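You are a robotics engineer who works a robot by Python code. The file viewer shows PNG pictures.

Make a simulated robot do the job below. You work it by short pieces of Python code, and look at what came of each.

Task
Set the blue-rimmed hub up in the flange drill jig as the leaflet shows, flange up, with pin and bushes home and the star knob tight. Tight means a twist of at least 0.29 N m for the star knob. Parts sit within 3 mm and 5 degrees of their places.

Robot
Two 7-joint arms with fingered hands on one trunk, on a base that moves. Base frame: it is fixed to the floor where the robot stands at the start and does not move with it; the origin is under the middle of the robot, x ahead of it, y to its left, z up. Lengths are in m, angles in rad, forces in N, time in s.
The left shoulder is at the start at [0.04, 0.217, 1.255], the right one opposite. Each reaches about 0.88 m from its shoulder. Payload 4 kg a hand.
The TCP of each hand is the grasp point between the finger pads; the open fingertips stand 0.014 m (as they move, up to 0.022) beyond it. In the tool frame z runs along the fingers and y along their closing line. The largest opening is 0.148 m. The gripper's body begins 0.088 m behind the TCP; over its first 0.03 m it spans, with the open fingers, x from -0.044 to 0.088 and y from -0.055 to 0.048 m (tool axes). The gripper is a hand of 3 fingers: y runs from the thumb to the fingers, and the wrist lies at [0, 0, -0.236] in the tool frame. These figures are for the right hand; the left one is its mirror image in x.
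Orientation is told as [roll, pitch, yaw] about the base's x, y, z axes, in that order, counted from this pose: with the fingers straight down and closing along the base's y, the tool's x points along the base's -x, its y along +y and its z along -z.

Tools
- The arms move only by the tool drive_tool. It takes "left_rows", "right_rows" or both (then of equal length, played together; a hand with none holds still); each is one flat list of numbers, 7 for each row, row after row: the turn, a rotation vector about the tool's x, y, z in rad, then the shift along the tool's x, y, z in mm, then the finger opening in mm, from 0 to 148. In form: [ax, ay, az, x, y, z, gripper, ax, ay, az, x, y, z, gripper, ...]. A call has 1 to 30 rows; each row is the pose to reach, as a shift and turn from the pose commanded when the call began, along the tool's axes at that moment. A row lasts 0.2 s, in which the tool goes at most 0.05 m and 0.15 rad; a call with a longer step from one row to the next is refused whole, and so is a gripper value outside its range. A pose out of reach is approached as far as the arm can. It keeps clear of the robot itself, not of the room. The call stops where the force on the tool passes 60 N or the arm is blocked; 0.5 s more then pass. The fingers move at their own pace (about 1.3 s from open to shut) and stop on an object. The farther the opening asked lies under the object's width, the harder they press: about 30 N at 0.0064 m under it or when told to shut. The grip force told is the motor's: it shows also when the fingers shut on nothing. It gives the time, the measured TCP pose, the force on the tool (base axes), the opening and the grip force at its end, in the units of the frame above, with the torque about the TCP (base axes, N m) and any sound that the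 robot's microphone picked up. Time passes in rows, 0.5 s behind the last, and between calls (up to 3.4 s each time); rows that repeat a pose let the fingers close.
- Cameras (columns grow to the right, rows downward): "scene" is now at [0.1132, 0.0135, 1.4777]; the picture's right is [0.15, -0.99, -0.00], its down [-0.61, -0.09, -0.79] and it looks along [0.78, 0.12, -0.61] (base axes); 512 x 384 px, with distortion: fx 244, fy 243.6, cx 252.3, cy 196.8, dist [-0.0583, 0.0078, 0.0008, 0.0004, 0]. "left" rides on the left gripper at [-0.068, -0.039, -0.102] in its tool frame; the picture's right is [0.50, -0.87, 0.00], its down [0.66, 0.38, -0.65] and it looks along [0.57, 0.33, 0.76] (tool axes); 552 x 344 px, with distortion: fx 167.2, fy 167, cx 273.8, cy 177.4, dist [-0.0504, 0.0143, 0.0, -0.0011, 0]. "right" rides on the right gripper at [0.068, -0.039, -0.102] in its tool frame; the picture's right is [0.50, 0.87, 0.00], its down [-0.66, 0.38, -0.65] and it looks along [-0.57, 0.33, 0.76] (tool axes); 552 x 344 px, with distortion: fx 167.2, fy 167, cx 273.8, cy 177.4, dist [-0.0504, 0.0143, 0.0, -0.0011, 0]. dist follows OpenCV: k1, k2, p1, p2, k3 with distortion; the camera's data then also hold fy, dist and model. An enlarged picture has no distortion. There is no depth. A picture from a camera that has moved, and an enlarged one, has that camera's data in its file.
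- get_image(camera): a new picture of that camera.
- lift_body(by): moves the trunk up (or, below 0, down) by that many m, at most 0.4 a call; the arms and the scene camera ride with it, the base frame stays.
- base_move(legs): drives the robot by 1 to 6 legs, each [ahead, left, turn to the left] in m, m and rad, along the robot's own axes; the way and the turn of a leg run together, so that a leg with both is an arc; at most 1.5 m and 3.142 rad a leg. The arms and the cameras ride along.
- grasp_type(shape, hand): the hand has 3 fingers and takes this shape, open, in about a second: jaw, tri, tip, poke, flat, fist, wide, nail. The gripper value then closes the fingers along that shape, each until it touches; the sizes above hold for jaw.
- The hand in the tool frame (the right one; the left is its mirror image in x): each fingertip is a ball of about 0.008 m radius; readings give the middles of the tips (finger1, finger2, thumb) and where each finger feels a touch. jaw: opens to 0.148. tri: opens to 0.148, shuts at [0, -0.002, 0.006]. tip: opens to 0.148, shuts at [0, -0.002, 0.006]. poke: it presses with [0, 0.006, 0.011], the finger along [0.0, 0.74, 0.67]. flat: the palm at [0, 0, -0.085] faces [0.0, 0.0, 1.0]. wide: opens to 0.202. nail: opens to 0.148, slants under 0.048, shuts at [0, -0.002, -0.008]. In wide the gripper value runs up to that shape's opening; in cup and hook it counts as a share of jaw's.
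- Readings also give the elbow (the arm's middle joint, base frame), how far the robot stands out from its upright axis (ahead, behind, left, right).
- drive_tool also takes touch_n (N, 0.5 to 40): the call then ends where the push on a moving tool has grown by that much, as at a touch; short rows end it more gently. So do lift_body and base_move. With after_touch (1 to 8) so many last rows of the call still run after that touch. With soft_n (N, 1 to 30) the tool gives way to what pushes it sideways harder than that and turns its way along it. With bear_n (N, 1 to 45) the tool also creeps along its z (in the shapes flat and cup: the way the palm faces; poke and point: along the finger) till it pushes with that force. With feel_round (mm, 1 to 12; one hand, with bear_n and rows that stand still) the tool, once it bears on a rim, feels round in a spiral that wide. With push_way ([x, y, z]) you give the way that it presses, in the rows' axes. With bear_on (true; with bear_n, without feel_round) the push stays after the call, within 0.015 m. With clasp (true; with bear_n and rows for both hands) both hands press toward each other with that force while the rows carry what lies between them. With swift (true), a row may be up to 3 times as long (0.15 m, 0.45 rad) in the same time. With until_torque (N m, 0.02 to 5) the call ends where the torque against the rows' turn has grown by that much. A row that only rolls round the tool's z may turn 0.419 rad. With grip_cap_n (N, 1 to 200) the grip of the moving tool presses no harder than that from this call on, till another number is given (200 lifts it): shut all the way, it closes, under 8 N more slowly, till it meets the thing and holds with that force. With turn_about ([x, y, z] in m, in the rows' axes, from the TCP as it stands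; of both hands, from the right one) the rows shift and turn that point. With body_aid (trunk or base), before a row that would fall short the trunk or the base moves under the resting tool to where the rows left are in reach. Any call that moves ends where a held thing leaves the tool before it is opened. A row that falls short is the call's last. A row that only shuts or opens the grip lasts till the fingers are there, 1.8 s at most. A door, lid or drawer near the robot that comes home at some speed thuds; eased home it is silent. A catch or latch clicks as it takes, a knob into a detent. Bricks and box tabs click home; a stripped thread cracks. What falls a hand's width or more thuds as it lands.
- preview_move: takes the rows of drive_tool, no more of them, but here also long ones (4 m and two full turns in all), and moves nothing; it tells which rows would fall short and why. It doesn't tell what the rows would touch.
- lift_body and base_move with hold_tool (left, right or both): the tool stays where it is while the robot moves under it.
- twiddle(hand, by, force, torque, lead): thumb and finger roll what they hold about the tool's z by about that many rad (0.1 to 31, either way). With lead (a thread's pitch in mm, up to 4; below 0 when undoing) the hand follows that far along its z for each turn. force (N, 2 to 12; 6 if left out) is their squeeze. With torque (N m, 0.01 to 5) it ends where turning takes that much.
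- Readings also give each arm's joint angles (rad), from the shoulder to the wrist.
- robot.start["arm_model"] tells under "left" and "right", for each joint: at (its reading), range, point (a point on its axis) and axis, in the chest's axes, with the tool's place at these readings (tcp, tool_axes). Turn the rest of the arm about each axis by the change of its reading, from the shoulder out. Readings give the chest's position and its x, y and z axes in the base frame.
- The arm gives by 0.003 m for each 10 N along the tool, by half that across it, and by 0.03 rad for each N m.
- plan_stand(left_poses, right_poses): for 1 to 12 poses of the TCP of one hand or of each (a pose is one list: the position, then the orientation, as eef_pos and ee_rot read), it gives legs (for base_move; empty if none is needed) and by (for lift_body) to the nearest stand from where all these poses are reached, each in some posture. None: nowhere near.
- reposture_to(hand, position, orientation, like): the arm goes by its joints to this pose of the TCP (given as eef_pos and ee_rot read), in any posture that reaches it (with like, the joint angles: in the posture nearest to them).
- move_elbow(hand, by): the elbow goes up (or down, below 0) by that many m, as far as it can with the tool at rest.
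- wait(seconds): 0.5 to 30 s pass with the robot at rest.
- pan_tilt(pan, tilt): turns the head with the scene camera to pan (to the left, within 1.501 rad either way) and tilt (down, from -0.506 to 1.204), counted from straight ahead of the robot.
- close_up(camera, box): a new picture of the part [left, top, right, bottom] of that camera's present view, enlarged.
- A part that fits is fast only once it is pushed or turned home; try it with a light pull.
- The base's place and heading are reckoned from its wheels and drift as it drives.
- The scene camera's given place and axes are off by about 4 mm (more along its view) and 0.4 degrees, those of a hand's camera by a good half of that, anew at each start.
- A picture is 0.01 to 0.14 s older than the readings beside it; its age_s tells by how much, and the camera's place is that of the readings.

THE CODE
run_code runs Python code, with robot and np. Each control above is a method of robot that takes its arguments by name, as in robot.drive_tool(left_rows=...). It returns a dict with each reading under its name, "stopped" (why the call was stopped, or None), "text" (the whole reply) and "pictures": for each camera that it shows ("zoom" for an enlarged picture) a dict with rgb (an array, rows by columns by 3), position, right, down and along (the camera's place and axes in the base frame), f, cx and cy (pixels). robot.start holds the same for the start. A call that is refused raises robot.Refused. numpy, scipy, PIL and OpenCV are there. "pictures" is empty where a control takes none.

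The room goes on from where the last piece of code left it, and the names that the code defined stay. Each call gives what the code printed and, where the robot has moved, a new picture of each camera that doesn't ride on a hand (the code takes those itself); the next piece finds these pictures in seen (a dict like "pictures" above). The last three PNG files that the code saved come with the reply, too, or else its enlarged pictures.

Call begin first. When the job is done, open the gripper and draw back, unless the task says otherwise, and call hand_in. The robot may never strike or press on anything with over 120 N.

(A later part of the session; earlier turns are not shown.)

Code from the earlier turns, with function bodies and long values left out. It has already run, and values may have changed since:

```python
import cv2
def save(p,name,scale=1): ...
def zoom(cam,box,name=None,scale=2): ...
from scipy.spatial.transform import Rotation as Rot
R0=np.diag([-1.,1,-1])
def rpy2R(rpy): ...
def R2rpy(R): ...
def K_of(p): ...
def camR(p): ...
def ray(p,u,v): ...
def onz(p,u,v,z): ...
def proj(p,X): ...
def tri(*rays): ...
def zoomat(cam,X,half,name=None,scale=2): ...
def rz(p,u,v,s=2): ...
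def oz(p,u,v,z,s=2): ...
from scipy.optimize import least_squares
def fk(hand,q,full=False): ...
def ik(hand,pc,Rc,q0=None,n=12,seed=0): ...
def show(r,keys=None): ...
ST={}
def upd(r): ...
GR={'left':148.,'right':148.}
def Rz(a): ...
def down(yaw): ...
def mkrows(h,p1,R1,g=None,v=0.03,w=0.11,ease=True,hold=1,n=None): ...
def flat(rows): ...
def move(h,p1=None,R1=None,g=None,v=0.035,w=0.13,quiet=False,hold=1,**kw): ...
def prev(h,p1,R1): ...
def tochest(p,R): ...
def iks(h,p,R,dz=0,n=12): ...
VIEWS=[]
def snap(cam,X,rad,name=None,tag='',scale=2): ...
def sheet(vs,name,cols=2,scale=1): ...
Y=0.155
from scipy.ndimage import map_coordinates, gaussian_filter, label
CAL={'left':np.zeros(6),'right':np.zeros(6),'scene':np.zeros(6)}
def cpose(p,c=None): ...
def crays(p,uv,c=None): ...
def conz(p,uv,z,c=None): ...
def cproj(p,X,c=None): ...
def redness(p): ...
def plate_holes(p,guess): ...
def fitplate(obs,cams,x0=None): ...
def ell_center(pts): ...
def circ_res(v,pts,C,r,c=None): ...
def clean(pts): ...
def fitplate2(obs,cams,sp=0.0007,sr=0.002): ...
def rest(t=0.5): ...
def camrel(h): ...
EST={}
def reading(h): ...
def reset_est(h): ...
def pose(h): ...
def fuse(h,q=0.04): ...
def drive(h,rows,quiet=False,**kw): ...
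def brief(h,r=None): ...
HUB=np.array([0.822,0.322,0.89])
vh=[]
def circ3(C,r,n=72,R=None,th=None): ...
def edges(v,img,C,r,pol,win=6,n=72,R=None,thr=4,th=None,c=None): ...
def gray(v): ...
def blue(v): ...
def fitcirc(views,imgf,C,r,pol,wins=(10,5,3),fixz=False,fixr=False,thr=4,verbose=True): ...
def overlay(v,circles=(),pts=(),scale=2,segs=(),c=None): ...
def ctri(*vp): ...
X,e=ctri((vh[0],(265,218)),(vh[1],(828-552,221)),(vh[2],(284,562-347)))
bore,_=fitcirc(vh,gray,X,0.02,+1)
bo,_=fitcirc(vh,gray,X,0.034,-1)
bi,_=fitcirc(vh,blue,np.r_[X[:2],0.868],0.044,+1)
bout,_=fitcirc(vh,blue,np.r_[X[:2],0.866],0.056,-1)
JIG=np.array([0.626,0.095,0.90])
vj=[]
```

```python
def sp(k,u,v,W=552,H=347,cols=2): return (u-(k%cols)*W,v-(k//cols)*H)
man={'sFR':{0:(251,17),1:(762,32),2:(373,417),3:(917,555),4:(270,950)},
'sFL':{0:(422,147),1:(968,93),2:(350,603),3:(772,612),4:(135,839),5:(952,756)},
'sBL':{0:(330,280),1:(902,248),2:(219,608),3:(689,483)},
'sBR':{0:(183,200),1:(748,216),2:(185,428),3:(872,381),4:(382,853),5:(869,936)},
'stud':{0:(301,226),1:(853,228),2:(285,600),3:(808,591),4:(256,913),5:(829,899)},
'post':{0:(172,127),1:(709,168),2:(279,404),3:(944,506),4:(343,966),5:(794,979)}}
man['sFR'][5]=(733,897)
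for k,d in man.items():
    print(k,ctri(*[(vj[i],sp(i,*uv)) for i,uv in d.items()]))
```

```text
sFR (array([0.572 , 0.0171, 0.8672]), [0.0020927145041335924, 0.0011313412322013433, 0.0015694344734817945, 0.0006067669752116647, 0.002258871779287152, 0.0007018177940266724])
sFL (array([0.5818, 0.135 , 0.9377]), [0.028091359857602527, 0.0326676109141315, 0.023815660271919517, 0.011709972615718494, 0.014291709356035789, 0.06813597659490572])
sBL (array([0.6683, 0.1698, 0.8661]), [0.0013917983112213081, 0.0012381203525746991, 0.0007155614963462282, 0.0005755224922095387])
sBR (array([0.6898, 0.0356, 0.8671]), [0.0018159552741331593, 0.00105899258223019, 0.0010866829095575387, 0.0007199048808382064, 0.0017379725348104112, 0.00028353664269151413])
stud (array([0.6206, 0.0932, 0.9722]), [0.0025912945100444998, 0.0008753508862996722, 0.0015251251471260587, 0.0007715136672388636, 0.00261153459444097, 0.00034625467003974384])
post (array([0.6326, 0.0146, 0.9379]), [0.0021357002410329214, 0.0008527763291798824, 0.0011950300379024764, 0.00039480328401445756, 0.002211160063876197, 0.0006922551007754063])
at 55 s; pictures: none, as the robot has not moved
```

```python
man['sBL'][5]=man['sFL'].pop(5)
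J0={k:ctri(*[(vj[i],sp(i,*uv)) for i,uv in d.items()])[0] for k,d in man.items()}
def ba(views,feats,cams,sp_=0.0005,sr=0.0015,wins=(7,4,3),N0=None):
    """feats: name->dict(x=[cx,cy,cz,r],img=f,pol=,views=idx list)"""
    names=list(feats); nv=len(views); nc=len(cams); nf=len(names)
    x=np.r_[np.array([feats[k]['x'] for k in names]).ravel(),np.concatenate([CAL[c] for c in cams]),np.zeros(6*nv)]
    def un(x): return x[:4*nf].reshape(nf,4),{c:x[4*nf+6*i:4*nf+6*i+6] for i,c in enumerate(cams)},x[4*nf+6*nc:].reshape(nv,6)
    for win in wins:
        F,cc,N=un(x); E={}
        for i,k in enumerate(names):
            for j in feats[k].get('views',range(nv)):
                v=views[j]; e=edges(v,feats[k]['img'](v),F[i,:3],F[i,3],feats[k]['pol'],min(win,feats[k].get('win',99)),n=feats[k].get('n',24),c=cc[v['cam']]+N[j],thr=feats[k].get('thr',4))
                if len(e)>5: E[i,j]=e
        def f(x):
            F,cc,N=un(x)
            res=[circ_res(views[j],e,F[i,:3],F[i,3],cc[views[j]['cam']]+N[j])/0.8 for (i,j),e in E.items()]
            res+=[(N/np.r_[[sp_]*3,[sr]*3]).ravel()]+[np.r_[cc[c][:3]/0.002,cc[c][3:]/0.004] for c in cams]
            return np.concatenate(res)
        s=least_squares(f,x,x_scale=0.001,loss='soft_l1',f_scale=1.5,max_nfev=25); x=s.x
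    F,cc,N=un(x)
    print('med res',np.median(np.abs(s.fun))*0.8); print('N',N*1000); print(cc)
    for k,a in zip(names,F): print(k,a)
    return dict(zip(names,F)),cc,N
# first a point BA for a good start
def fpt(x):
    c=x[:6]; P=x[6:].reshape(-1,3); res=[]
    for i,(k,d) in enumerate(man.items()):
        for j,uv in d.items(): res.append(cproj(vj[j],P[i],c)[0]-sp(j,*uv))
    return np.r_[np.concatenate(res),c[:3]/0.002,c[3:]/0.004]
s=least_squares(fpt,np.r_[np.zeros(6),np.array(list(J0.values())).ravel()],x_scale=0.001)
print(s.x[:6],s.fun.std()); J0=dict(zip(man,s.x[6:].reshape(-1,3))); print(J0)
CAL['right']=s.x[:6].copy()
feats={k:dict(x=np.r_[J0[k],0.0042],img=gray,pol=1,views=list(man[k]),win=3) for k in('sFR','sFL','sBL','sBR')}
feats['cupo']=dict(x=np.r_[J0['stud'][:2],0.922,0.042],img=gray,pol=1,n=48)
feats['posto']=dict(x=np.r_[J0['post'],0.012],img=gray,pol=0,n=24,win=4)
feats['posti']=dict(x=np.r_[J0['post'],0.0055],img=gray,pol=1,n=24,win=4,thr=2)
JF,cc,N=ba(vj,feats,['right'])
sheet([overlay(v,list(JF.values()),scale=1,c=cc['right']+N[j]) for j,v in enumerate(vj)],'a.png')
```

```text
[-0.0008 -0.0022 -0.0023  0.0054 -0.0003 -0.0008] 1.1486674160293704
{'sFR': array([0.5686, 0.013 , 0.8519]), 'sFL': array([0.5468, 0.1537, 0.852 ]), 'sBL': array([0.6709, 0.1741, 0.8507]), 'sBR': array([0.6937, 0.0327, 0.8513]), 'stud': array([0.6203, 0.0933, 0.964 ]), 'post': array([0.6328, 0.0108, 0.9275])}
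med res 0.20566568444142957
N [[-0.8209 -0.5353 -0.7914  0.6995 -0.1143 -1.5835]
 [ 0.9737  0.493   0.4054 -0.5642  0.9147 -0.0763]
 [-0.3472 -0.8208  0.3536  0.7735 -0.3335  0.0939]
 [ 0.3076  0.1327  0.4162 -0.1661  0.6283  0.8327]
 [-0.5987  0.1756 -0.2046 -0.3831 -1.3115 -0.4341]
 [ 0.4623  0.2733 -0.349  -0.5648  0.2304  1.2578]]
{'right': array([-0.0011, -0.0003, -0.0003, -0.0018,  0.0008,  0.0013])}
sFR [0.572  0.0169 0.8669 0.0049]
sFL [0.5512 0.1504 0.8671 0.0049]
sBL [0.6689 0.1688 0.8673 0.0049]
sBR [0.6898 0.0356 0.8672 0.0048]
cupo [0.6205 0.0929 0.9236 0.0425]
posto [0.6328 0.0146 0.9391 0.0117]
posti [0.6328 0.0148 0.9393 0.006 ]
at 55 s; pictures: a.png
```

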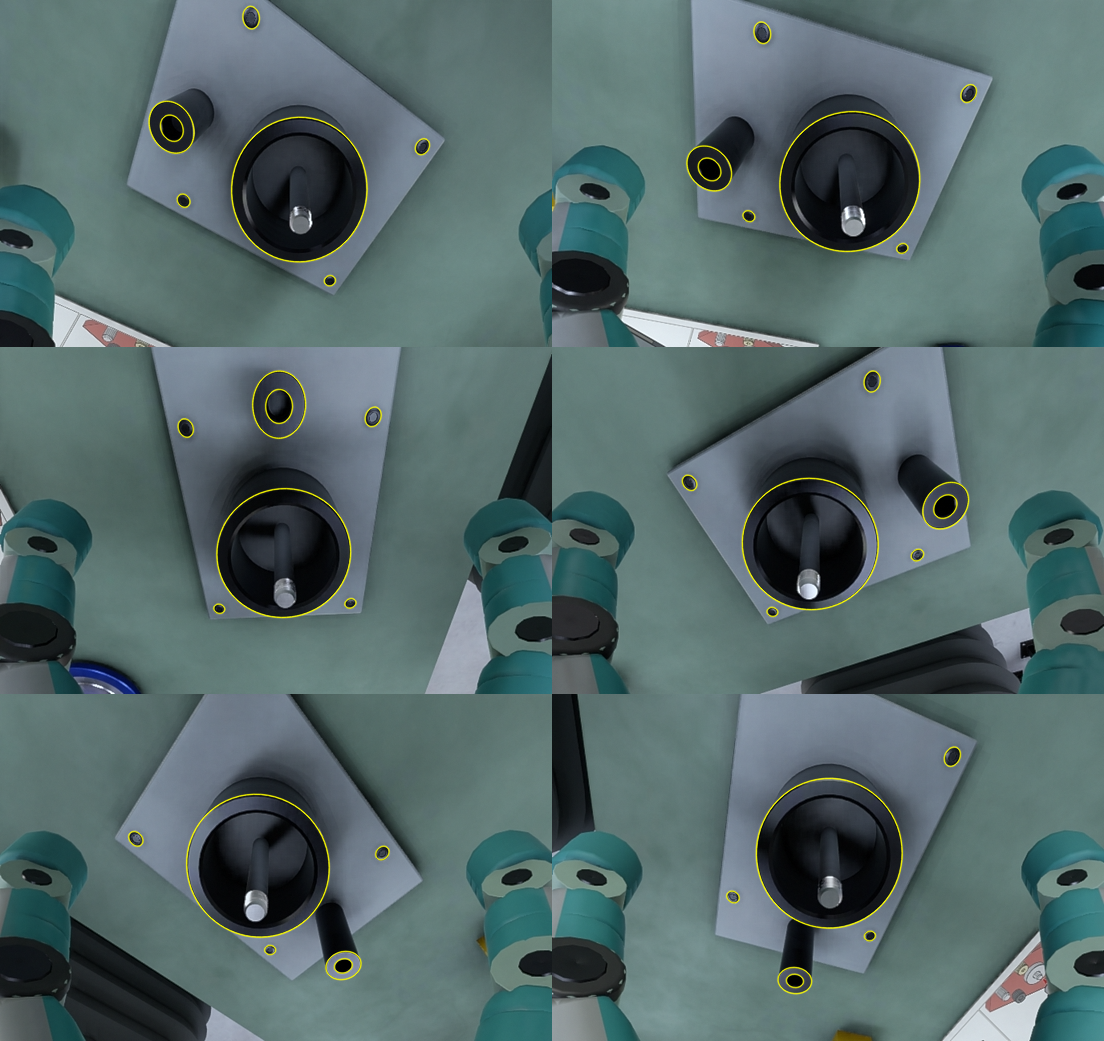

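```python
CAL['right']=cc['right'].copy()
JC=np.array([0.6205,0.0929]); 
U=np.array([np.cos(Y),np.sin(Y),0]); V=np.array([-np.sin(Y),np.cos(Y),0]); Z=np.array([0,0,1.])
def Rx(a): return Rot.from_euler('x',a).as_matrix()
def Ry(a): return Rot.from_euler('y',a).as_matrix()
def side(sgn,spin,tilt=np.pi/2): return Rz(Y)@Rx(sgn*tilt)@Rz(spin)@R0
HO=np.r_[JC,1.15]-0.02*U
for spin in(-1.05,0,1.05,2.1):
    print('L spin',spin); prev('left',HO+0.02*V,side(-1,spin))
move('right',np.r_[JC,1.15]-0.15*V,down(Y+2.5),quiet=True)
for spin in(0,1.05,2.1,3.14):
    print('R spin',spin); prev('right',HO-0.02*V,side(1,spin))
for h,sg,sp_ in(('left',-1,0),('right',1,2.1)):
    for q in iks(h,HO-sg*0.02*V,side(sg,sp_),n=5): print(h,q,fk(h,q,True)[2][3])
```

```text
L spin -1.05
every row is in reach
left fingertips at the last pose, as now bent (base frame): [[0.668, 0.115, 1.19], [0.599, 0.104, 1.067], [0.528, 0.094, 1.19]]
L spin 0
left hand would fall short: row 11, 12 (row 11: the arm would meet the other arm; short by 0.03 m and 0.14 rad; the last pose is in reach with the trunk moved by 0.05 m; with body_aid the robot looks for a place from which the rows are in reach)
left fingertips at the last pose, as now bent (base frame): [[0.669, 0.115, 1.108], [0.528, 0.093, 1.108], [0.598, 0.105, 1.231]]
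L spin 1.05
every row is in reach
left fingertips at the last pose, as now bent (base frame): [[0.598, 0.104, 1.067], [0.528, 0.094, 1.19], [0.668, 0.115, 1.19]]
L spin 2.1
left hand would fall short: row 11, 12 (row 11: the arm would meet the other arm; short by 0.017 m and 0.122 rad; the last pose is in reach with the trunk moved by 0.05 m; with body_aid the robot looks for a place from which the rows are in reach)
left fingertips at the last pose, as now bent (base frame): [[0.528, 0.093, 1.108], [0.598, 0.105, 1.231], [0.668, 0.115, 1.108]]
R spin 0
every row is in reach
right fingertips at the last pose, as now bent (base frame): [[0.532, 0.065, 1.191], [0.673, 0.087, 1.191], [0.602, 0.076, 1.068]]
R spin 1.05
every row is in reach
right fingertips at the last pose, as now bent (base frame): [[0.532, 0.065, 1.109], [0.602, 0.076, 1.232], [0.673, 0.087, 1.109]]
R spin 2.1
every row is in reach
right fingertips at the last pose, as now bent (base frame): [[0.603, 0.076, 1.068], [0.532, 0.065, 1.191], [0.672, 0.087, 1.192]]
R spin 3.14
every row is in reach
right fingertips at the last pose, as now bent (base frame): [[0.673, 0.087, 1.109], [0.532, 0.065, 1.109], [0.603, 0.076, 1.232]]
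left [ 0.9318  0.8624 -1.0645  2.0512 -0.8161  0.632  -1.3936] [ 0.2505  0.4765 -0.1399]
left [ 0.6707  0.7022 -0.6563  2.0513 -1.2755  0.9083 -1.1362] [ 0.2348  0.4381 -0.2109]
left [ 0.8841  0.8436 -0.9954  2.0512 -0.8996  0.6667 -1.3357] [ 0.2478  0.4723 -0.1512]
right [ 0.8746  0.863  -0.982   2.0505 -0.8828  0.6855 -0.317 ] [ 0.2426 -0.4781 -0.1499]
right [ 0.7481  0.793  -0.7883  2.0505 -1.099   0.8037 -0.1862] [ 0.2355 -0.4621 -0.1828]
right [ 1.0187  0.9111 -1.1876  2.05    2.8123 -0.5996  2.9485] [ 0.2502 -0.4883 -0.1176]
at 61 s; pictures: scene
```

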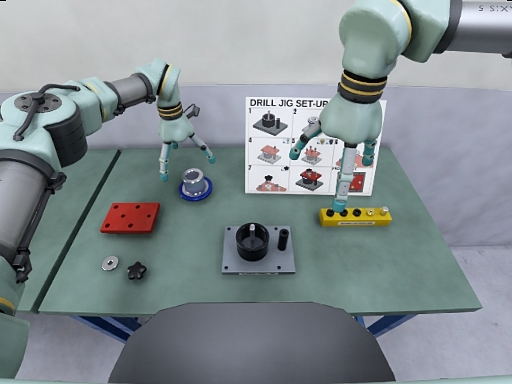

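```python
move('right',HO-0.17*V,side(1,2.1))
print(ST['right_joint angles'])
HUBC=np.array([0.818,0.3196])
move('left',np.r_[HUBC,0.97],down(Y),g=100)
r=move('left',np.r_[HUBC,0.901],down(Y),v=0.012,touch_n=5)
print(ST['left_fingertips'])
snap('left',np.r_[HUBC,0.9],0.08,'a.png'); zoomat('scene',np.r_[HUBC,0.9],40,'b.png');
```

```text
right t 65.3 pos [ 0.6259 -0.078   1.1493] est [ 0.6268 -0.0781  1.1499] rot [-1.585 -1.043 -2.976] F [-0.1, 0.1, -0.8] T [-0.01, 0.01, 0.03] w 0.1481 gf 0.0 | stop: None
[1.105, 1.236, -1.318, 1.897, -0.389, 1.08, -0.991]
left t 66.2 pos [0.8187 0.32   0.9707] est [0.8182 0.3197 0.9702] rot [0.002 0.    0.16 ] F [-0.4, -0.2, 0.0] T [0.01, -0.03, 0.0] w 0.112 gf 7.2 | stop: None
left t 70.3 pos [0.8185 0.3182 0.8999] est [0.8181 0.3193 0.9008] rot [0.002 0.    0.158] F [-0.2, -0.1, 0.4] T [0.02, 0.01, 0.0] w 0.0998 gf 0.1 | stop: None
[[-0.0495, 0.029, 0.0057], [0.0508, 0.0291, 0.007], [0.0004, -0.058, 0.006]]
at 70 s; pictures: scene, a.png, b.png
```

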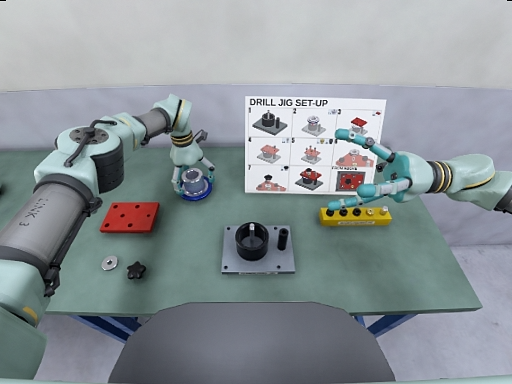

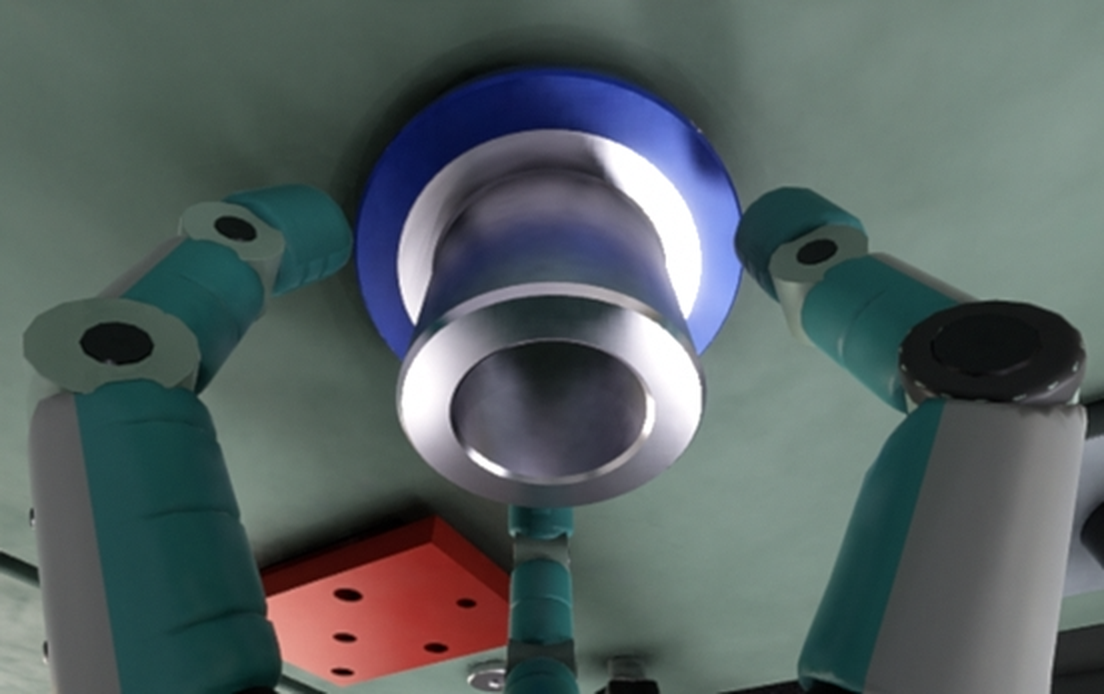

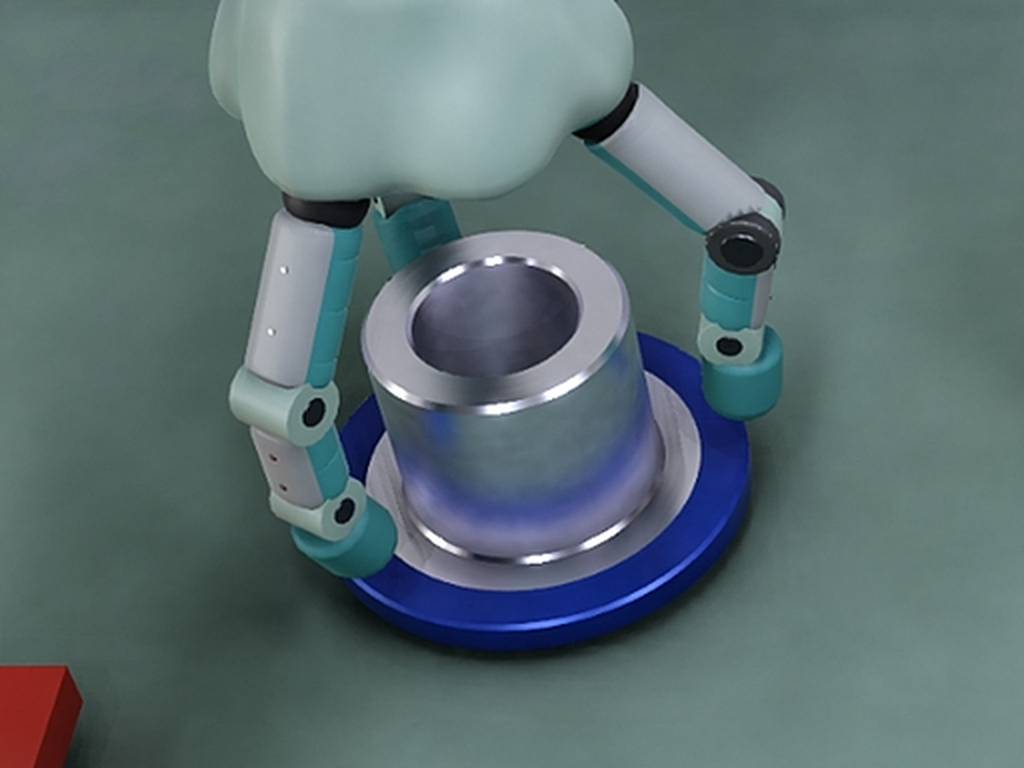

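```python
def grip(h,g,n=2,**kw):
    r=drive(h,[[0,0,0,0,0,0,g]]*n,**kw); print('   tips',r[h+'_fingertips']); return r
move('left',np.r_[HUBC,0.896],down(Y),v=0.012,quiet=True)
grip('left',74); grip('left',50,3)
r=move('left',np.r_[HUBC,0.915],down(Y),v=0.006,hold=4)
print(ST['left_fingertips'])
snap('left',np.r_[HUBC,0.91],0.08,'a.png'); zoomat('scene',np.r_[HUBC,0.9],40,'b.png');
```

```text
left t 72.1 pos [0.8183 0.3205 0.8963] est [0.8181 0.3199 0.8961] rot [-0.006  0.003  0.15 ] F [-0.4, 0.0, 0.1] T [-0.02, 0.0, 0.0] w 0.0734 gf 0.1 | stop: None
   > left_mean force: [-0.22, 0.11, -0.09]
   > right_mean force: [0.0, -0.07, -0.08]
   tips [[-0.0377, 0.0222, 0.0055], [0.0395, 0.0224, 0.0062], [0.0004, -0.046, 0.0056]]
left t 73.3 pos [0.8185 0.3196 0.8951] est [0.8182 0.3199 0.8959] rot [-0.008  0.002  0.15 ] F [-0.6, -1.8, 0.1] T [0.0, -0.01, 0.0] w 0.063 gf 30.1 | stop: None
   > left_mean force: [-0.23, -0.9, 0.17]
   > left_touch: [[-0.027, 0.0151, 0.0044], [0.0288, 0.0175, 0.005], [0.0006, -0.0349, 0.0051]]
   > right_mean force: [0.01, -0.14, 0.03]
   tips [[-0.0304, 0.0177, 0.004], [0.0328, 0.0192, 0.0058], [-0.0008, -0.0391, 0.0051]]
left t 75.2 pos [0.8192 0.3193 0.9159] est [0.8182 0.3195 0.9152] rot [-0.003 -0.002  0.159] F [0.3, 0.4, -14.8] T [0.05, -0.02, 0.0] w 0.0628 gf 29.5 | stop: None
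   > left_mean force: [0.21, 0.1, -15.76]
   > left_touch: [[-0.0282, 0.0164, 0.0049], [0.0296, 0.0156, 0.0047], [0.0006, -0.0341, 0.0048]]
   > right_mean force: [-0.13, 0.0, -0.22]
[[-0.0318, 0.019, 0.0051], [0.0344, 0.019, 0.0057], [0.0001, -0.0378, 0.005]]
at 75 s; pictures: scene, a.png, b.png
```

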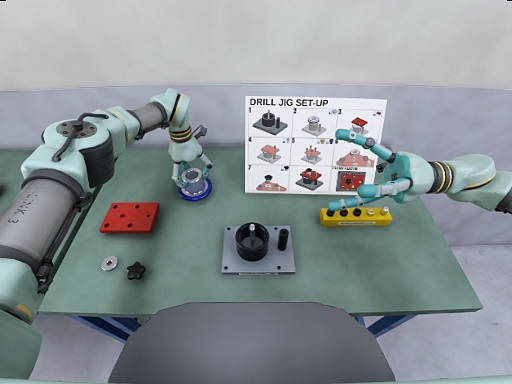

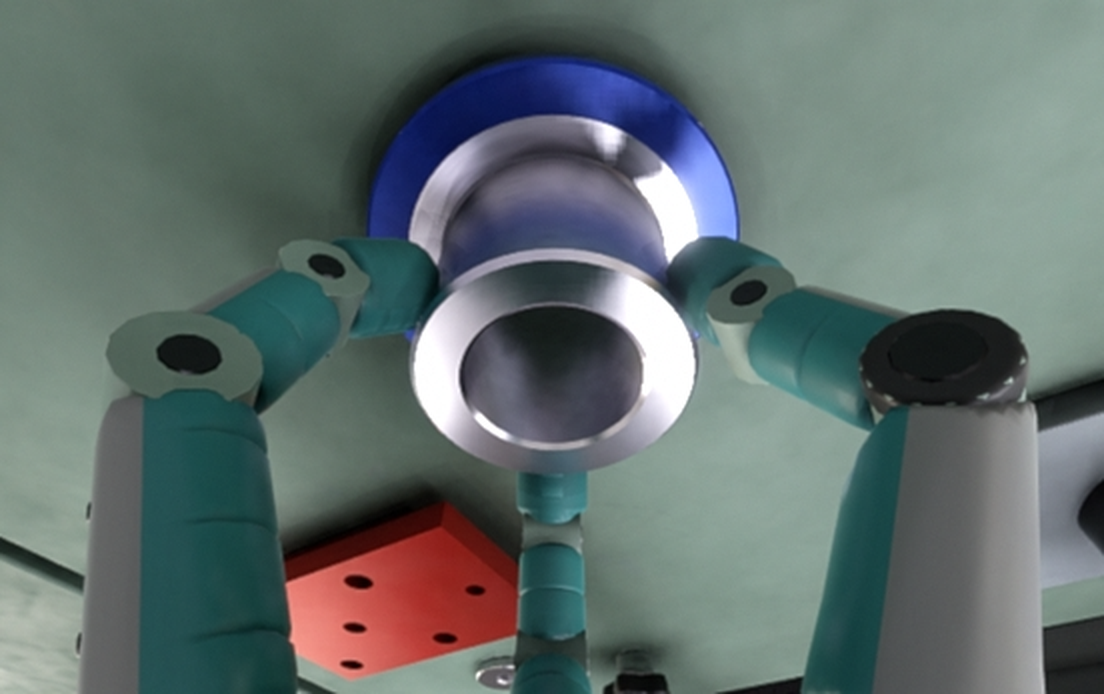

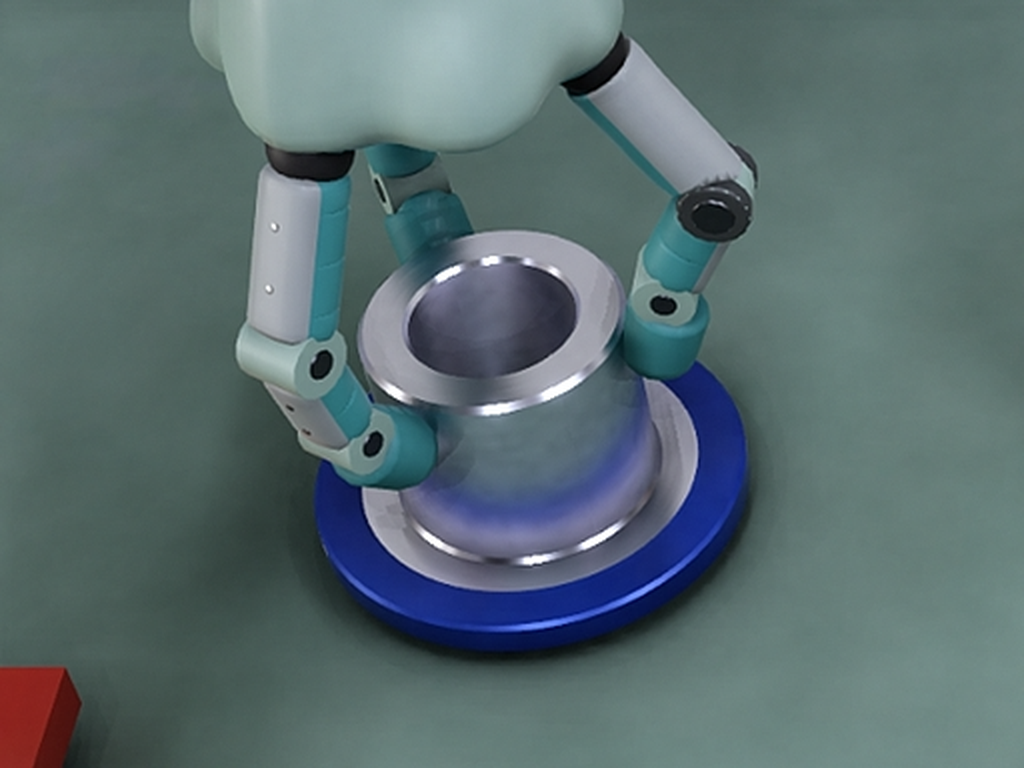

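```python
v1=VIEWS[-2]; v2=VIEWS[-1]
for v in (v1,v2):
    print(v['position'])
    fitcirc([v],blue,np.r_[HUBC,0.8685],0.0438,+1,fixr=True,wins=(20,8,4))
    fitcirc([v],gray,np.r_[HUBC,0.9215],0.0208,+1,fixr=True,wins=(20,8,4))
for i in range(3):
    r=rest(1.0); brief('left',r); print(r['left_fingertips'])
```

```text
[0.8916 0.2931 1.0015]
circle [0.8173 0.3196 0.8683 0.0438] n [45] med 0.07
circle [0.8182 0.3198 0.9218 0.0208] n [66] med 0.37
[0.8912 0.2912 1.0159]
circle [0.8179 0.3186 0.8679 0.0438] n [31] med 0.19
circle [0.8183 0.3188 0.9206 0.0208] n [72] med 0.38
left t 76.2 pos [0.8192 0.3193 0.9159] est [0.8182 0.3195 0.9152] rot [-0.003 -0.002  0.159] F [2.1, 0.8, -14.1] T [0.01, 0.0, 0.02] w 0.0628 gf 29.7 | stop: None
   > left_mean force: [0.78, 0.55, -14.01]
   > left_touch: [[-0.0284, 0.0173, 0.0051], [0.0302, 0.0155, 0.0048], [0.0004, -0.0346, 0.0048]]
   > right_mean force: [0.09, 0.22, -0.09]
[[-0.0318, 0.019, 0.0051], [0.0344, 0.019, 0.0057], [0.0001, -0.0378, 0.005]]
left t 77.2 pos [0.8192 0.3193 0.9159] est [0.8182 0.3195 0.9152] rot [-0.003 -0.002  0.159] F [0.5, 0.1, -13.8] T [0.01, 0.03, 0.0] w 0.0628 gf 29.6 | stop: None
   > left_mean force: [1.27, 0.77, -13.85]
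   > left_touch: [[-0.0275, 0.0168, 0.0053], [0.0305, 0.0154, 0.0056], [0.0002, -0.0342, 0.005]]
   > right_mean force: [0.09, 0.03, -0.07]
[[-0.0318, 0.019, 0.0051], [0.0344, 0.019, 0.0057], [0.0001, -0.0378, 0.005]]
left t 78.2 pos [0.8192 0.3193 0.9159] est [0.8182 0.3195 0.9152] rot [-0.003 -0.002  0.159] F [1.1, 1.2, -14.1] T [0.01, -0.04, -0.04] w 0.0628 gf 30.5 | stop: None
   > left_mean force: [1.09, 0.78, -13.8]
   > left_touch: [[-0.0282, 0.0167, 0.005], [0.0298, 0.016, 0.0054], [-0.0004, -0.0347, 0.0046]]
   > right_mean force: [0.0, -0.01, -0.03]
[[-0.0318, 0.019, 0.0051], [0.0344, 0.019, 0.0057], [0.0001, -0.0378, 0.005]]
at 78 s; pictures: scene
```

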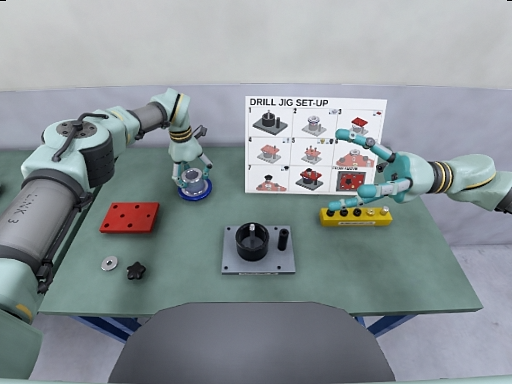

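```python
def mf(h): return np.array(ST.get(h+'_mean force',ST[h+'_ft_force']))
def liftest(h,steps=5,dz=0.0015):
    for i in range(steps):
        p,R=pose(h); r=move(h,p+[0,0,dz],R,v=0.002,hold=3,quiet=True)
        print('  z',ST[h+'_eef_pos'][2],'F',mf(h),'w',ST[h+'_width'],'gf',ST[h+'_gripper_force'])
grip('left',80)
move('left',np.r_[HUBC,0.89],down(Y),v=0.012,quiet=True)
grip('left',0,4)
liftest('left')
```

```text
left t 79.9 pos [0.8192 0.3191 0.9153] est [0.8184 0.3195 0.9152] rot [-0.003 -0.002  0.159] F [0.3, 0.8, 0.4] T [0.01, 0.02, 0.01] w 0.0801 gf 0.2 | stop: None
   > left_mean force: [-0.1, 0.17, -2.6]
   > right_mean force: [-0.07, 0.1, 0.13]
   tips [[-0.0415, 0.0239, 0.006], [0.0413, 0.0236, 0.006], [0.0002, -0.0474, 0.0058]]
left t 82.7 pos [0.8168 0.3194 0.8879] est [0.8178 0.3195 0.8896] rot [-0.003 -0.002  0.159] F [-0.3, -2.9, -0.7] T [0.02, -0.02, 0.0] w 0.0608 gf 30.0 | stop: None
   > left_mean force: [-0.03, -0.92, -0.02]
   > left_touch: [[-0.0294, 0.0164, 0.0056], [0.0287, 0.0177, 0.0056], [0.0007, -0.0326, 0.0053]]
   > right_mean force: [-0.21, -0.08, -0.14]
   tips [[-0.0333, 0.0182, 0.0053], [0.0321, 0.0187, 0.0053], [-0.0007, -0.0377, 0.0049]]
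  z 0.888 F [ 0.34 -2.65 -1.72] w 0.0608 gf 30.4
  z 0.8881 F [-2.17 -2.51 -3.06] w 0.0608 gf 30.5
  z 0.8883 F [-1.76 -1.26 -7.93] w 0.0608 gf 29.9
  z 0.8894 F [ -0.28   0.16 -13.93] w 0.0608 gf 29.6
  z 0.8896 F [ -0.01   0.05 -14.88] w 0.0608 gf 30.2
at 88 s; pictures: scene
```

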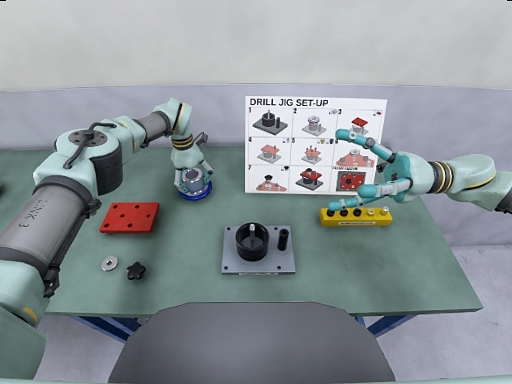

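```python
liftest('left',7)
v=snap('left',np.r_[HUBC,0.9],0.08,'a.png')
fitcirc([v],blue,np.r_[HUBC,0.8685],0.0438,+1,fixr=True,wins=(20,8,4))
fitcirc([v],gray,np.r_[HUBC,0.9215],0.0208,+1,fixr=True,wins=(20,8,4))
print(ST['left_fingertips'],ST.get('left_touch'))
zoomat('scene',np.r_[HUBC,0.9],40,'b.png');
```

```text
z 0.8924 F [  0.01  -0.09 -17.02] w 0.0608 gf 29.4
  z 0.8941 F [  0.19   0.41 -17.72] w 0.0608 gf 29.7
  z 0.8945 F [ -0.02   0.01 -17.66] w 0.0608 gf 30.3
   (estimate reset left [ 0.4984 -0.3754  5.9611] [-0.0006 -0.0001  0.0004] )
  z 0.9041 F [  0.    -0.19 -17.45] w 0.0604 gf 29.7
  z 0.904 F [ -0.47   0.02 -17.39] w 0.0604 gf 30.4
  z 0.906 F [  0.28  -0.08 -17.61] w 0.0604 gf 30.4
  z 0.9076 F [ -0.25  -0.04 -17.19] w 0.0604 gf 30.0
circle [0.819  0.3185 0.8853 0.0438] n [29] med 0.25
circle [0.8203 0.3152 0.9271 0.0208] n [38] med 1.3
[[-0.0325, 0.019, 0.0066], [0.032, 0.0194, 0.0061], [-0.0003, -0.0374, 0.0056]] [[-0.0294, 0.0159, 0.006], [0.0277, 0.0158, 0.0055], [0.0007, -0.0338, 0.0062]]
at 97 s; pictures: scene, a.png, b.png
```

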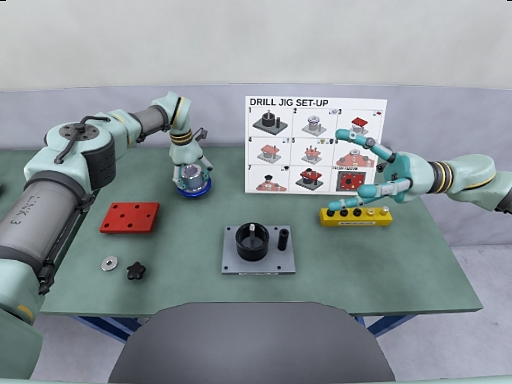

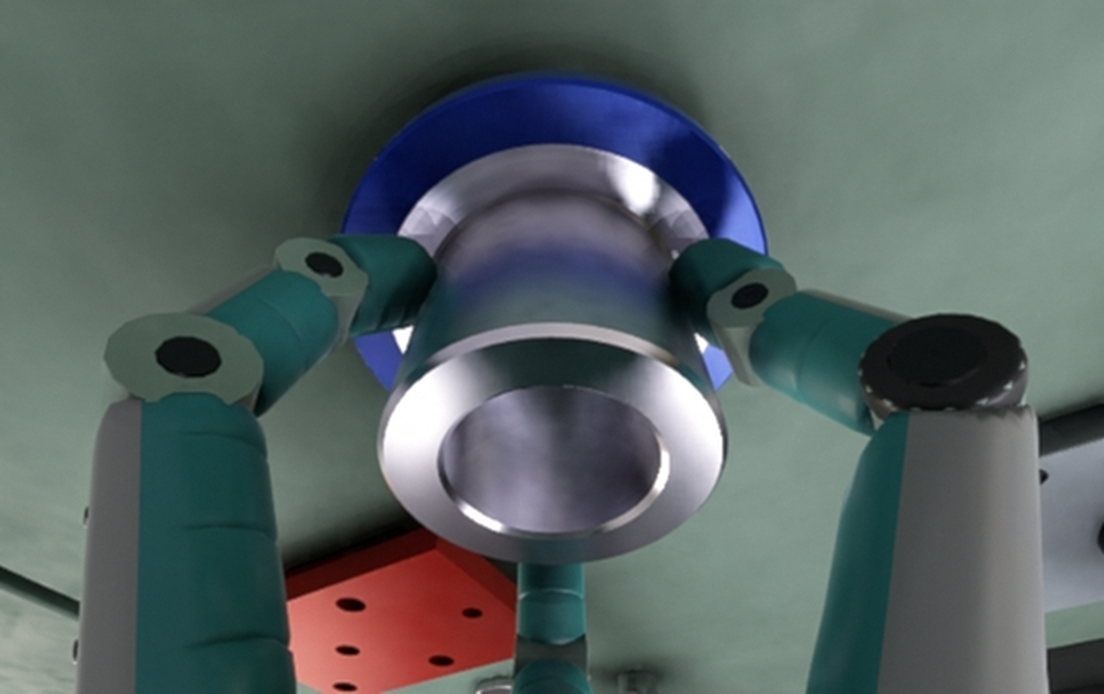

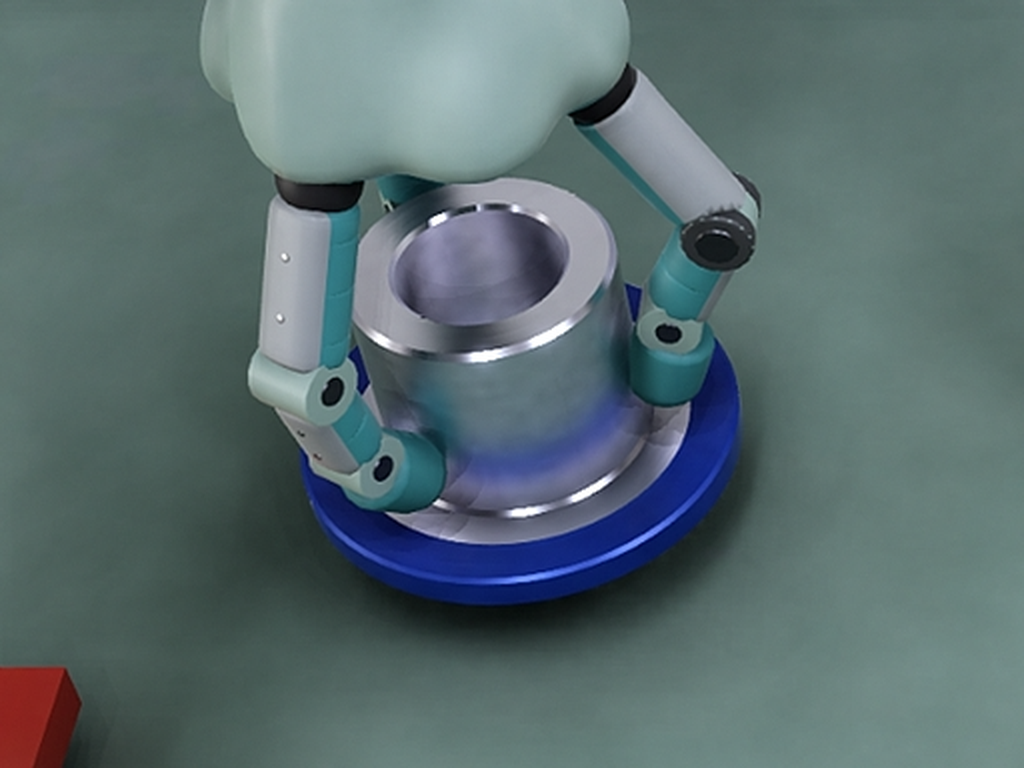

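```python
def hubz(h='left',name=None):
    p,R=pose(h)
    v=snap(h,p+R@[0,0,0.0],0.08,name)
    x,_=fitcirc([v],blue,p+R@[0,0,HB[0]],0.0438,+1,fixr=True,wins=(20,8,4),verbose=False)
    o,Rc=cpose(v); 
    return x,(x[:3]-o)
HB=[0.021]
p,R=pose('left'); print(hubz())
move('left',p-[0,0,0.013],R,v=0.003,hold=3); print(hubz())
for cap in (28,26,24,22,20,18,16,14,12):
    r=drive('left',[[0,0,0,0,0,0,0]]*5,quiet=True,grip_cap_n=cap)
    print(cap,mf('left'),ST['left_width'],ST['left_gripper_force'],ST['left_eef_pos'],hubz(),r['stopped'])
    if mf('left')[2]>-16: break
```

```text
(array([0.819 , 0.3184, 0.8854, 0.0438]), array([-0.0745,  0.028 , -0.1224]))
left t 98.7 pos [0.8185 0.3198 0.8945] est [0.8178 0.319  0.8946] rot [-0.003 -0.001  0.159] F [-0.2, -0.1, -17.3] T [0.0, 0.01, 0.0] w 0.0608 gf 29.8 | stop: None
   > left_mean force: [-0.28, 0.1, -17.74]
   > left_touch: [[-0.029, 0.0166, 0.0058], [0.0277, 0.0164, 0.0062], [0.0, -0.0322, 0.0065]]
   > right_mean force: [0.21, -0.43, -0.4]
(array([0.8192, 0.3203, 0.874 , 0.0438]), array([-0.0747,  0.028 , -0.1229]))
28 [  0.01   0.03 -17.62] 0.0608 28.4 [0.8185, 0.3199, 0.8946] (array([0.8192, 0.3204, 0.874 , 0.0438]), array([-0.0747,  0.028 , -0.1229])) None
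26 [  0.12  -0.01 -17.49] 0.0602 25.9 [0.8185, 0.3199, 0.8946] (array([0.8193, 0.3203, 0.8737, 0.0438]), array([-0.0746,  0.028 , -0.1231])) None
24 [  0.03  -0.05 -17.59] 0.0607 24.5 [0.8185, 0.3199, 0.8946] (array([0.8192, 0.3203, 0.8737, 0.0438]), array([-0.0747,  0.028 , -0.1231])) None
22 [  0.23   0.19 -17.83] 0.0607 22.2 [0.8185, 0.3199, 0.8946] (array([0.8192, 0.3203, 0.8736, 0.0438]), array([-0.0747,  0.0279, -0.1232])) None
20 [  0.41   0.06 -17.95] 0.0607 19.7 [0.8185, 0.3199, 0.8946] (array([0.8193, 0.3202, 0.8735, 0.0438]), array([-0.0746,  0.0278, -0.1234])) None
18 [  0.11   0.04 -17.39] 0.0605 18.0 [0.8185, 0.3199, 0.8946] (array([0.8192, 0.3202, 0.8732, 0.0438]), array([-0.0747,  0.0279, -0.1237])) None
16 [ -0.06   0.02 -16.87] 0.0605 16.1 [0.8179, 0.3194, 0.8962] (array([0.8193, 0.3197, 0.8681, 0.0438]), array([-0.0744,  0.0281, -0.1292])) None
14 [  0.72  -0.3  -14.71] 0.0605 14.4 [0.8179, 0.3194, 0.8964] (array([0.8193, 0.3196, 0.8684, 0.0438]), array([-0.0744,  0.0281, -0.1291])) None
at 108 s; pictures: scene, 178_zoom.png, 181_zoom.png, 184_zoom.png
```

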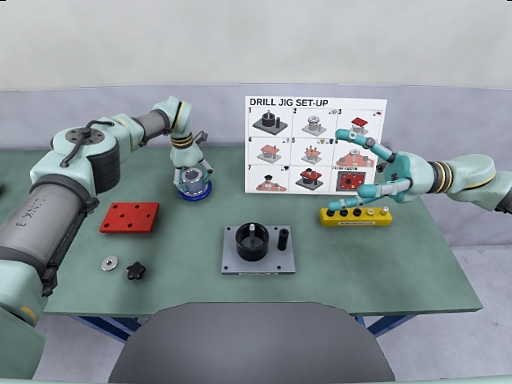

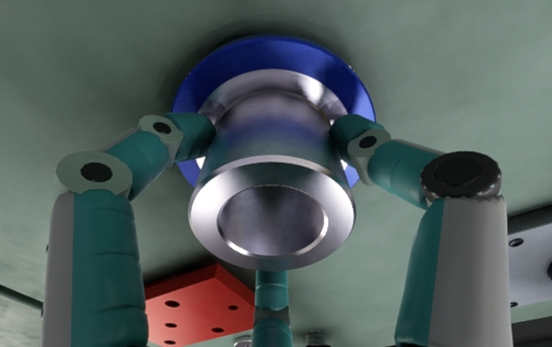

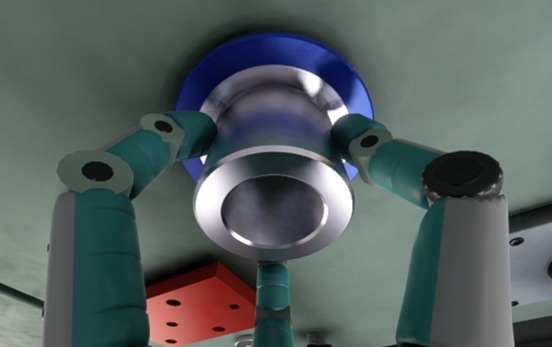

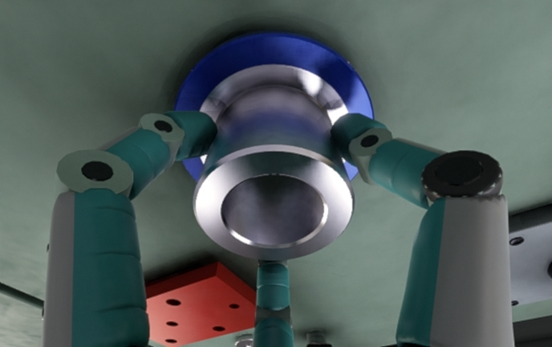

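```python
grip('left',80,grip_cap_n=200)
move('left',np.r_[HUBC+[0.0005,0],0.889],down(Y),v=0.008,quiet=True)
grip('left',0,6)
r=move('left',np.r_[HUBC,0.93],down(Y),v=0.005,hold=3); print(hubz())
def uvz(u,v,z): return u*U+v*V+z*Z
print(JC@U[:2],JC@V[:2])
```

```text
left t 109.6 pos [0.8174 0.3192 0.8948] est [0.818  0.3195 0.8951] rot [-0.003 -0.002  0.159] F [-0.5, -0.8, -0.2] T [0.02, -0.03, -0.03] w 0.0795 gf 0.1 | stop: None
   > left_mean force: [-0.38, -0.21, -2.64]
   > right_mean force: [-0.06, 0.15, -0.06]
   tips [[-0.0413, 0.0242, 0.0056], [0.0413, 0.0236, 0.0062], [0.0002, -0.0478, 0.0057]]
left t 112.5 pos [0.8187 0.3187 0.8883] est [0.8187 0.3196 0.8887] rot [ 0.005 -0.001  0.149] F [0.0, -1.4, -0.9] T [-0.02, -0.02, 0.05] w 0.0606 gf 29.9 | stop: None
   > left_mean force: [0.12, -0.72, 0.24]
   > left_touch: [[-0.0274, 0.0172, 0.0049], [0.0292, 0.0167, 0.0061], [0.0001, -0.0329, 0.005]]
   > right_mean force: [-0.02, 0.01, 0.03]
   tips [[-0.0316, 0.0198, 0.005], [0.0331, 0.0184, 0.0054], [0.0003, -0.0382, 0.0043]]
left t 115.6 pos [0.8187 0.3201 0.9288] est [0.8181 0.3197 0.9298] rot [0.005 0.001 0.149] F [-0.7, -0.7, -17.7] T [0.01, -0.03, -0.01] w 0.0607 gf 30.0 | stop: None
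   > left_mean force: [0.36, -0.02, -17.35]
   > left_touch: [[-0.0292, 0.0164, 0.0053], [0.0288, 0.0168, 0.0063], [0.0005, -0.0328, 0.0053]]
   > right_mean force: [-0.04, -0.02, 0.2]
(array([0.8191, 0.3201, 0.9082, 0.0438]), array([-0.0757,  0.0301, -0.1215]))
0.6274030660695631 -0.0040065804012276145
at 116 s; pictures: scene, 191_zoom.png
```

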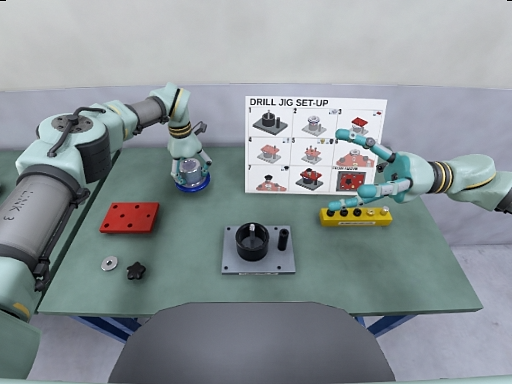

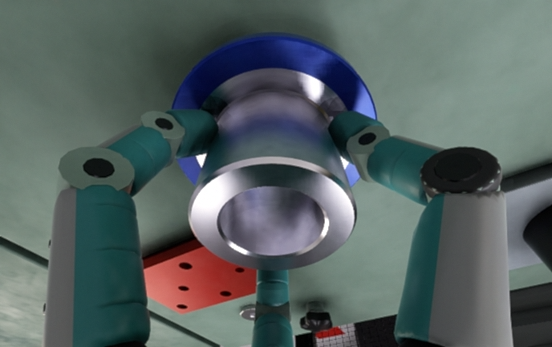

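```python
def mount(h):
    s=-1 if h=='left' else 1
    c,sn=np.cos(np.pi/6),0.5; az=0.757; ah=np.sqrt(1-az**2)
    pos=np.array([s*0.0785*c,-0.0785*sn,-0.1015]); al=np.array([-s*ah*c,ah*sn,az]); ri=np.array([0.5,s*c,0]); dn=np.cross(al,ri)
    return pos,ri,dn,al
print(mount('left'),mount('right'))
def toolview(v):
    w=dict(v); w['position'],w['right'],w['down'],w['along']=mount(v['cam']); return w
def hubin(h='left',name=None,g=(0,0,0.021)):
    p,R=pose(h); v=toolview(snap(h,p,0.08,name))
    x,_=fitcirc([v],blue,np.array(g),0.0438,+1,fixr=True,wins=(15,8,4),verbose=False)
    y,_=fitcirc([v],gray,x[:3]-[0,0,0.053],0.0208,+1,fixr=True,wins=(15,8,4),verbose=False)
    print('hub in tool: ring',x[:3]*1000,'bore',y[:3]*1000); return v
hubin()
move('left',uvz(0.66,0.185,0.955),down(Y),v=0.015,quiet=True); hubin()
move('left',uvz(0.65,0.185,0.975),side(-1,0,0.8),v=0.015,w=0.06,hold=3); hubin(name='a.png')
print(ST['left_fingertips'],ST['left_joint angles'],ST['left_elbow'])
for tl in (1.57,1.9,2.2):
    print(tl); prev('left',uvz(0.62,0.04,1.2),side(-1,0,tl))
    for q in iks('left',uvz(0.62,0.04,1.2),side(-1,0,tl),n=3): print(q,fk('left',q,True)[2][3])
```

```text
(array([-0.068 , -0.0393, -0.1015]), array([ 0.5  , -0.866,  0.   ]), array([ 0.6556,  0.3785, -0.6534]), array([0.5659, 0.3267, 0.757 ])) (array([ 0.068 , -0.0393, -0.1015]), array([0.5  , 0.866, 0.   ]), array([-0.6556,  0.3785, -0.6534]), array([-0.5659,  0.3267,  0.757 ]))
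hub in tool: ring [ 0.2377  0.1912 20.3025] bore [ -1.2991   0.4102 -34.2534]
hub in tool: ring [ 0.169   0.1547 20.3433] bore [  0.7791   1.0218 -31.8256]
left t 125.4 pos [0.6125 0.2834 0.974 ] est [0.6134 0.2832 0.9748] rot [-0.796  0.001  0.154] F [0.5, -0.6, -17.0] T [0.14, 0.04, -0.01] w 0.0589 gf 29.3 | stop: None
   > left_mean force: [0.02, -0.09, -17.34]
   > left_touch: [[-0.0292, 0.019, 0.0056], [0.0295, 0.0201, 0.006], [0.0003, -0.0298, 0.0052]]
   > right_mean force: [0.03, -0.37, -0.2]
hub in tool: ring [ 0.0586  3.5603 21.3568] bore [ -1.1753   3.5335 -33.3472]
[[-0.033, 0.0204, 0.0067], [0.0336, 0.022, 0.0063], [-0.0001, -0.035, 0.0047]] [1.264, 1.061, -1.508, 1.81, -1.356, 1.082, -1.401] [0.3398, 0.5808, 1.1913]
1.57
every row is in reach
left fingertips at the last pose, as now bent (base frame): [[0.639, 0.135, 1.178], [0.574, 0.125, 1.177], [0.606, 0.131, 1.234]]
[ 1.0266  0.9038 -1.0066  2.0319 -0.7977  0.7138 -1.3168] [ 0.2536  0.4875 -0.1115]
[ 0.7497  0.7084 -0.5524  2.032  -1.2825  1.0157 -1.0511] [ 0.25    0.4419 -0.191 ]
[ 2.0834  0.7512 -2.5156  2.0317 -1.9391 -0.9483  0.8095] [0.2889 0.4527 0.1177]
1.9
every row is in reach
left fingertips at the last pose, as now bent (base frame): [[0.64, 0.128, 1.181], [0.575, 0.118, 1.18], [0.604, 0.142, 1.234]]
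[ 0.6633  0.727  -0.7039  1.9684 -0.6702  0.7913 -1.6137] [ 0.2295  0.4444 -0.2092]
[ 0.5187  0.5379 -0.4039  1.9686 -1.0895  0.9948 -1.3468] [ 0.2182  0.3932 -0.2621]
[ 1.8797  0.6853 -2.5156  1.9681 -1.6352 -1.3676  0.6832] [0.3215 0.4338 0.0684]
2.2
every row is in reach
left fingertips at the last pose, as now bent (base frame): [[0.641, 0.124, 1.186], [0.576, 0.113, 1.185], [0.603, 0.152, 1.23]]
[ 0.5513  0.6034 -0.7071  1.8784 -0.3651  0.8894 -2.0449] [ 0.2184  0.4074 -0.2518]
[ 0.4     0.3783 -0.3665  1.8786 -0.8711  1.0332 -1.6613] [ 0.1954  0.3412 -0.3036]
[ 1.6577  0.6189 -2.4031  1.8782 -1.4722 -1.6945  0.7051] [0.3444 0.4117 0.0071]
at 125 s; pictures: scene, a.png
```

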